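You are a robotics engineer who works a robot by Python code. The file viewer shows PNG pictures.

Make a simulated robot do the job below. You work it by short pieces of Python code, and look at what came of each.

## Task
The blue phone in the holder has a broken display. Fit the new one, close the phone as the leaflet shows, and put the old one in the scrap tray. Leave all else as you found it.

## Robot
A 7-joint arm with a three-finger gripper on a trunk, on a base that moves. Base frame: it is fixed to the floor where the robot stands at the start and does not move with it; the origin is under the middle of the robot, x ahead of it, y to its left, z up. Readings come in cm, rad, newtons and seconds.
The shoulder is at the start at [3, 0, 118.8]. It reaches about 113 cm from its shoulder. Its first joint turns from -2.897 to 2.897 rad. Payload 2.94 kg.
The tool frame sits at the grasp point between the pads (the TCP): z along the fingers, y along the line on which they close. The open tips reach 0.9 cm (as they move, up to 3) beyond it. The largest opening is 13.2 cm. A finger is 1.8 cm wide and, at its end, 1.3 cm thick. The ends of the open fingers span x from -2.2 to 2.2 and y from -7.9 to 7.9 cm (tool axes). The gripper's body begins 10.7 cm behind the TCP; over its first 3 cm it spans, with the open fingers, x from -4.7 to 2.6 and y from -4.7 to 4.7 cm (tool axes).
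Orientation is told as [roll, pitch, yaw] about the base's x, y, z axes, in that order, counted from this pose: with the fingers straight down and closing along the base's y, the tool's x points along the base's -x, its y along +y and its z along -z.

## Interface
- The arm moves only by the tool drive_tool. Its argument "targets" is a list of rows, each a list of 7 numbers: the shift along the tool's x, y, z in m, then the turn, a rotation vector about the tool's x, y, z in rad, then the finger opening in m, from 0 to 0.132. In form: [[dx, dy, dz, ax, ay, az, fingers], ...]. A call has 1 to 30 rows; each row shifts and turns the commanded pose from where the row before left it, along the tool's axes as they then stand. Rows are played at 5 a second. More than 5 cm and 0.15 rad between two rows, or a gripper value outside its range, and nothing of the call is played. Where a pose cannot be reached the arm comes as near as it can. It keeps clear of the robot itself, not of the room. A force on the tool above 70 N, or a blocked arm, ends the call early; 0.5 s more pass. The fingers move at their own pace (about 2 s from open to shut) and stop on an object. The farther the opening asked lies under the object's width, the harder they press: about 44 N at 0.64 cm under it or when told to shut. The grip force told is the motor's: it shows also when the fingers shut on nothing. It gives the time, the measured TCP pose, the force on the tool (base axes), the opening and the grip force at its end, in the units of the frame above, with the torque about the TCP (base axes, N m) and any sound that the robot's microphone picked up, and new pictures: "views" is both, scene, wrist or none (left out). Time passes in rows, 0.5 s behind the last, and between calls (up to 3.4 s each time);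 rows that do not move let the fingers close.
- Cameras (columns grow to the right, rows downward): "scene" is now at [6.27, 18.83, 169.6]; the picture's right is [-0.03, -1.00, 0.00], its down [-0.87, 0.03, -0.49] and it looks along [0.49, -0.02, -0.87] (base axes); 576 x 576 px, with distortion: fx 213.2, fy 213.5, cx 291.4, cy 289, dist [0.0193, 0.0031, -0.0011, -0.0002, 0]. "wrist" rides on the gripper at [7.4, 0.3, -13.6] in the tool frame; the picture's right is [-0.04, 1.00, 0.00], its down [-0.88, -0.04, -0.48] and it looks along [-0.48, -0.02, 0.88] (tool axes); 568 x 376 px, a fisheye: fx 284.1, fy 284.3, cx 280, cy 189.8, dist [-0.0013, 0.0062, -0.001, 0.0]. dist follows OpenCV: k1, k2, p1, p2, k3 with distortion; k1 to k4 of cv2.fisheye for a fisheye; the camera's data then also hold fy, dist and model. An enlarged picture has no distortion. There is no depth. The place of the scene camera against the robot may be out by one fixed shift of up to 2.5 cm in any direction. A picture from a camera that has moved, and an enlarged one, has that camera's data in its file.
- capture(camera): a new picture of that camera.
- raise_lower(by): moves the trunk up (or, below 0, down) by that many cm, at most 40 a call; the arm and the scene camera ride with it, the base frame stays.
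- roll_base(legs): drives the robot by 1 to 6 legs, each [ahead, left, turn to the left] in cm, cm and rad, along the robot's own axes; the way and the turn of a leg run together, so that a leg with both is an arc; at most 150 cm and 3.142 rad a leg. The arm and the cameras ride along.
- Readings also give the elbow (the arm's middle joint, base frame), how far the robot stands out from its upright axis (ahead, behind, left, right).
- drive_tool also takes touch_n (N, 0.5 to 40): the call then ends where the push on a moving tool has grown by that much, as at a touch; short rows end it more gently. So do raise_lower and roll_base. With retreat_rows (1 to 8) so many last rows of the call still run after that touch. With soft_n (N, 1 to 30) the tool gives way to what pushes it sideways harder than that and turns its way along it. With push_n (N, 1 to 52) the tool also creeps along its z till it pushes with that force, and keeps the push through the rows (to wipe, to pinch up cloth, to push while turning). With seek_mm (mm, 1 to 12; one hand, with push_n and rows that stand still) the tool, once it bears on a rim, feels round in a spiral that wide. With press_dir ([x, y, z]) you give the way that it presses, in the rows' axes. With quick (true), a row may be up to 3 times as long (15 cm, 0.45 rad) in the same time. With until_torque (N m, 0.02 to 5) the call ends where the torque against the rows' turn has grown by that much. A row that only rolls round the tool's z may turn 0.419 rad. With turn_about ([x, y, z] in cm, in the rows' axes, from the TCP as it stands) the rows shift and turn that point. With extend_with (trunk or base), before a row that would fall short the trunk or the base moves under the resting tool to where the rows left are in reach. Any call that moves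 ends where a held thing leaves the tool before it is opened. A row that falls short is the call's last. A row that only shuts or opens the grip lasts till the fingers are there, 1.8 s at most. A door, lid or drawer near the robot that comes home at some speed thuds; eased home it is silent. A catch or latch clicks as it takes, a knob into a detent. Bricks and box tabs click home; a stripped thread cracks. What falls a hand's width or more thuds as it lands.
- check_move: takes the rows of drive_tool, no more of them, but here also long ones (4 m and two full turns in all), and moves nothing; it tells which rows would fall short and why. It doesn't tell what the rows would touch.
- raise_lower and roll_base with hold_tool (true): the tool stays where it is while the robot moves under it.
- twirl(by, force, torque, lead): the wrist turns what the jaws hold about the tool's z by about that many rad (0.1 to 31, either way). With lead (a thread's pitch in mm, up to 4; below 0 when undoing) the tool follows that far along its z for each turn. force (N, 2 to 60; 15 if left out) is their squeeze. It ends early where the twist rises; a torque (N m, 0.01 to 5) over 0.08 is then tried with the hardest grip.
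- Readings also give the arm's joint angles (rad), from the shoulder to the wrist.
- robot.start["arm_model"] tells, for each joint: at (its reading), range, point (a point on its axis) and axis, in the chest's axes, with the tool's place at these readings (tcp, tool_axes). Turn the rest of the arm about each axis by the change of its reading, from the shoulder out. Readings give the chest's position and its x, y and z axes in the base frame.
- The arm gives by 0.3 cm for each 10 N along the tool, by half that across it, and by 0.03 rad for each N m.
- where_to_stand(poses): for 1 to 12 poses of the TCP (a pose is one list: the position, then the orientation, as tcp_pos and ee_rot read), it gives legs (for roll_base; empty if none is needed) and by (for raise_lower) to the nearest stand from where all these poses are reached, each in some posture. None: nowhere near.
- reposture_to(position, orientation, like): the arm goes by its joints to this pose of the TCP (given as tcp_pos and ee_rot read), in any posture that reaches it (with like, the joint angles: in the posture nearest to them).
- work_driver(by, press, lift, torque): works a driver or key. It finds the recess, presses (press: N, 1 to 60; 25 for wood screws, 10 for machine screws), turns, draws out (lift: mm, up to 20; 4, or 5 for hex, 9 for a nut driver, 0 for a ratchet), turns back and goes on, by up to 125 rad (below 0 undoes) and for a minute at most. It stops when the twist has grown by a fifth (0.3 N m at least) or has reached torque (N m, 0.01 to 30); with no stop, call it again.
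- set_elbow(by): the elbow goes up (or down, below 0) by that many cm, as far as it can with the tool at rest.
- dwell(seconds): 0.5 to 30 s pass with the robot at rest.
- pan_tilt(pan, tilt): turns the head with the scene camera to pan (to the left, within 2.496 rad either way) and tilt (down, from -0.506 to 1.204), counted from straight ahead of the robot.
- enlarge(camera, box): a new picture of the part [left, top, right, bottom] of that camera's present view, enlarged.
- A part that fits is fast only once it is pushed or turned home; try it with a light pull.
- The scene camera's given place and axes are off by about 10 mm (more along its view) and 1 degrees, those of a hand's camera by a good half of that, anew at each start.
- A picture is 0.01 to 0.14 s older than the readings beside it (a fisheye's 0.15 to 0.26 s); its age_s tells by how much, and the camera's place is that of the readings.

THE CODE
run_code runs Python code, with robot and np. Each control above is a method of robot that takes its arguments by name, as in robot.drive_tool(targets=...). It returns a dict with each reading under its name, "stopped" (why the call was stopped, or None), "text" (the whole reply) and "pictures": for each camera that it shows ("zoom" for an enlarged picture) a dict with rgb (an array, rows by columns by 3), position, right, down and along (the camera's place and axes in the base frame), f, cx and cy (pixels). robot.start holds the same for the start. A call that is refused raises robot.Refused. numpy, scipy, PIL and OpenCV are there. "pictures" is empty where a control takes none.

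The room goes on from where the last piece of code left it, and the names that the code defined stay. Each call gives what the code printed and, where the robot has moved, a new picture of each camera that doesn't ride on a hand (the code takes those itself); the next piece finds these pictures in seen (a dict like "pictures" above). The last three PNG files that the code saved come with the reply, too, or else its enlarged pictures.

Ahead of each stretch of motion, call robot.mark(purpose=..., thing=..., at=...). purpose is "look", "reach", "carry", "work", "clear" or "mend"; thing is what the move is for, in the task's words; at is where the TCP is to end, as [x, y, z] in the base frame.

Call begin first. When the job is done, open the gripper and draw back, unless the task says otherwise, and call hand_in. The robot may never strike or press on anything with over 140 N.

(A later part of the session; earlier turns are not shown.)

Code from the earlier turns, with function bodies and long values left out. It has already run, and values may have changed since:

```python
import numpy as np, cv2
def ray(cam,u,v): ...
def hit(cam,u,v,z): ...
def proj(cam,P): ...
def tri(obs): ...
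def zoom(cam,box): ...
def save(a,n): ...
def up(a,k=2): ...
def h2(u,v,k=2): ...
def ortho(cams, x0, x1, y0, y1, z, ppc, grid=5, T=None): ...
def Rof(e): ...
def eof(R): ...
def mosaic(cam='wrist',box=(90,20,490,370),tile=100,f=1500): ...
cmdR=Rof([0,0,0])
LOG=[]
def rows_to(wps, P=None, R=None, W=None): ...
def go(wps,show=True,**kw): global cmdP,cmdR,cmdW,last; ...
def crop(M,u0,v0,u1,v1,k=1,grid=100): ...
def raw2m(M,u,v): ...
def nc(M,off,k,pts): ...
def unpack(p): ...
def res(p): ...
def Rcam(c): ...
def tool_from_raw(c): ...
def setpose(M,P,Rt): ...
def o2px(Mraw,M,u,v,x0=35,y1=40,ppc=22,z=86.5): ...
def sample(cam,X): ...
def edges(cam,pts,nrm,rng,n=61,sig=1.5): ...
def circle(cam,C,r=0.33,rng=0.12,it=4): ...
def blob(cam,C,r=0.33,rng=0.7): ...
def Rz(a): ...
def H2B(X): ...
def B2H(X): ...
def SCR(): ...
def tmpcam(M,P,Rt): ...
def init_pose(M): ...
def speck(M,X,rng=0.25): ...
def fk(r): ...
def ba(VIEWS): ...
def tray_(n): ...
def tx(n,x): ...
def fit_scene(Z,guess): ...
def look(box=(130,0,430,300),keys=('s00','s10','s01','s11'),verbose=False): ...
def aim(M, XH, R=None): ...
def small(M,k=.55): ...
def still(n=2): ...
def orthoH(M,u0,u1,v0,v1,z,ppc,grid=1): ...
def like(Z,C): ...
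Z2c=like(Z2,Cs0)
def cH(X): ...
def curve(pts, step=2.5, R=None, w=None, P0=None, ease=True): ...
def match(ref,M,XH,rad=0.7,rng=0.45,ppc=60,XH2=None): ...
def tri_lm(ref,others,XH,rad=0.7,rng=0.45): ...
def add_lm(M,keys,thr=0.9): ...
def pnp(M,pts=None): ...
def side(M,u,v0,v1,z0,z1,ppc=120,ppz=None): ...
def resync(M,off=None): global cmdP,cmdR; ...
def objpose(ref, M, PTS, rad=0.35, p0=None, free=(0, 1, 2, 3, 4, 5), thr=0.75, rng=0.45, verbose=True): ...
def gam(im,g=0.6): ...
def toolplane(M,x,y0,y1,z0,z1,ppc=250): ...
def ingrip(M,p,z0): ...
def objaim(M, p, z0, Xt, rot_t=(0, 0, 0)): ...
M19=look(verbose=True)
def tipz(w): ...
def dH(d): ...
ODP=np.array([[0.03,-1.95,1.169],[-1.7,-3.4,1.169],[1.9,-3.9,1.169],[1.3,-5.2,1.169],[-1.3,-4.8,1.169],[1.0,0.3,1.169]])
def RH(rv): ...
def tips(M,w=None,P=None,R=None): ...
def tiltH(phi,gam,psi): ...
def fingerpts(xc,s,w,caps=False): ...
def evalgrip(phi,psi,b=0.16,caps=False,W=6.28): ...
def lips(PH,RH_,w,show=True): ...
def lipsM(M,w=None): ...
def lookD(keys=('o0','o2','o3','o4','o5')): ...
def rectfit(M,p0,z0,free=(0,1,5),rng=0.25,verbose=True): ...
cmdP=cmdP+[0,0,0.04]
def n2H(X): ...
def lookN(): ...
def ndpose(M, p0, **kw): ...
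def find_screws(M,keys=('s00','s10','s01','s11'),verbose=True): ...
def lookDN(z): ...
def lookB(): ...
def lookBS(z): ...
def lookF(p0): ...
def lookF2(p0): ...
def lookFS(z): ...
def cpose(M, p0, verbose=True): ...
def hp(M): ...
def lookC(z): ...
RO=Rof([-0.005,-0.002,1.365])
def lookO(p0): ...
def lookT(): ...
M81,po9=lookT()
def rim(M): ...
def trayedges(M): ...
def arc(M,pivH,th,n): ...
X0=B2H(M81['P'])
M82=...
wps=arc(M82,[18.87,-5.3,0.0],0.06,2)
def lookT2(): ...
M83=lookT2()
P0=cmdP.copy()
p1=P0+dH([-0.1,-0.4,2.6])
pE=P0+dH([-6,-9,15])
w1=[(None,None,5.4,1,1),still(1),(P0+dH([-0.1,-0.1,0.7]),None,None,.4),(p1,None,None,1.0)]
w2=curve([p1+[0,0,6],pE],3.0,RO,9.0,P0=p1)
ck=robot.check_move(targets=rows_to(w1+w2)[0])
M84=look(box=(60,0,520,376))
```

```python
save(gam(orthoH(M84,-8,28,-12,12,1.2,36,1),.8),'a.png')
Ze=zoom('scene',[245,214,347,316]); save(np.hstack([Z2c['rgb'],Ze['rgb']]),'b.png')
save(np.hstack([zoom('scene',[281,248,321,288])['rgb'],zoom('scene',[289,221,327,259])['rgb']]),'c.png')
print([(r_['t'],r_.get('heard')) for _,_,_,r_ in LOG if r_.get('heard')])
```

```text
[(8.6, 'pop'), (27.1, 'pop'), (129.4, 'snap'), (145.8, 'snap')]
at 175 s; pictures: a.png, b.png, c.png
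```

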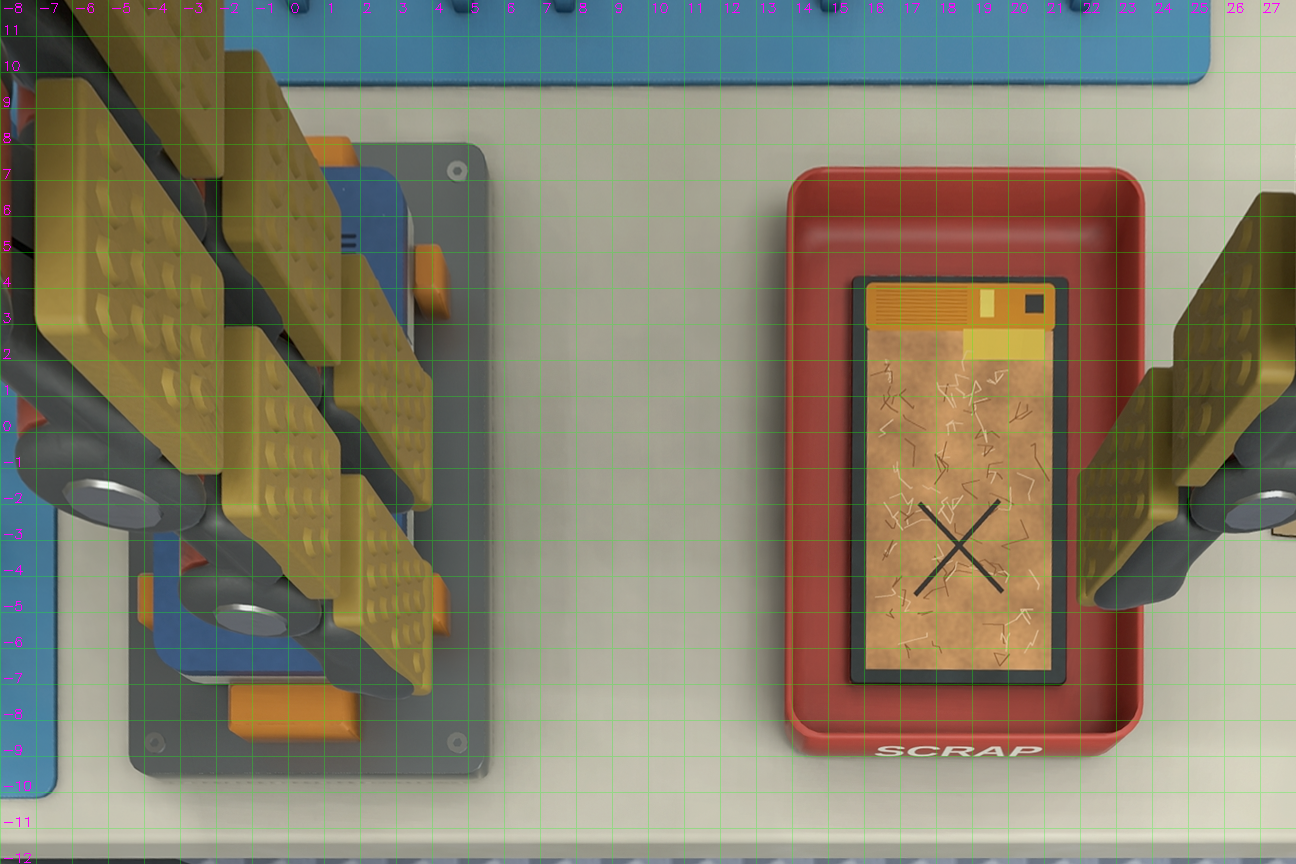

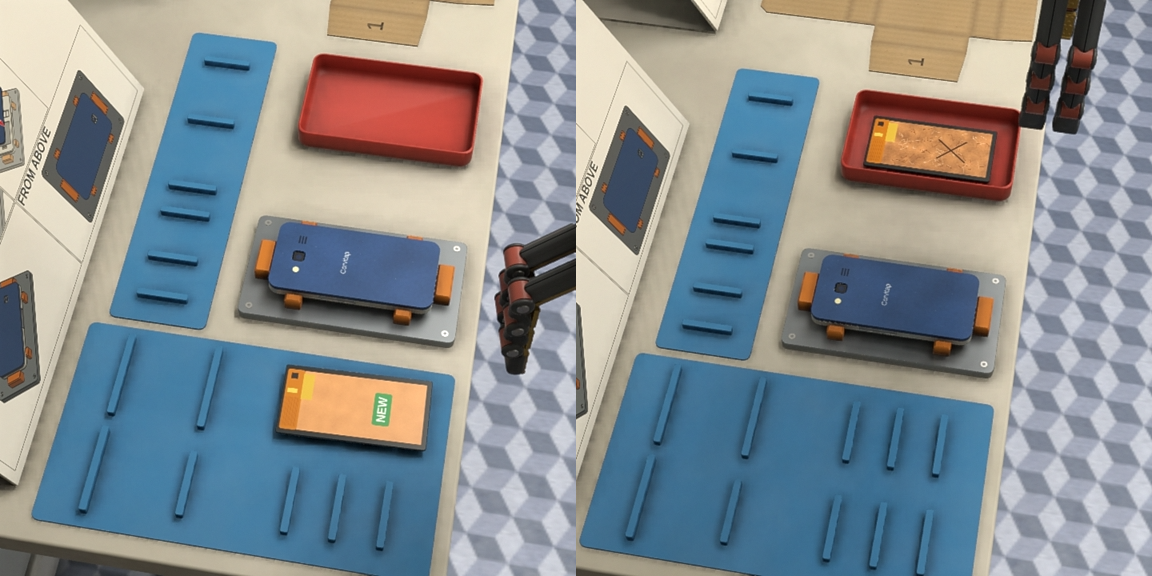

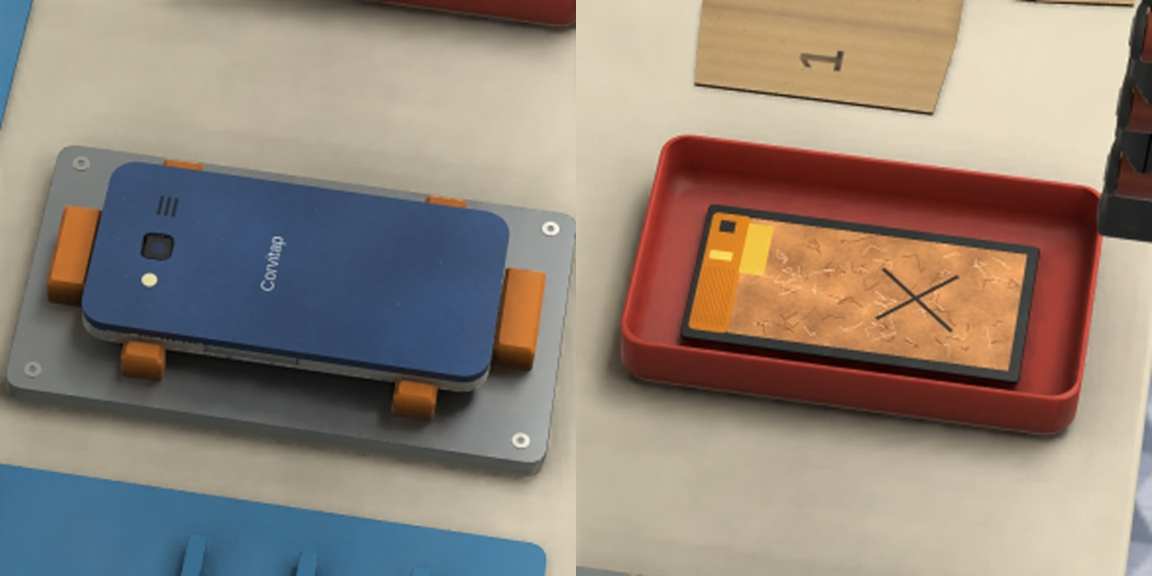

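Request:
hand_in()

```text
Handed in.
```

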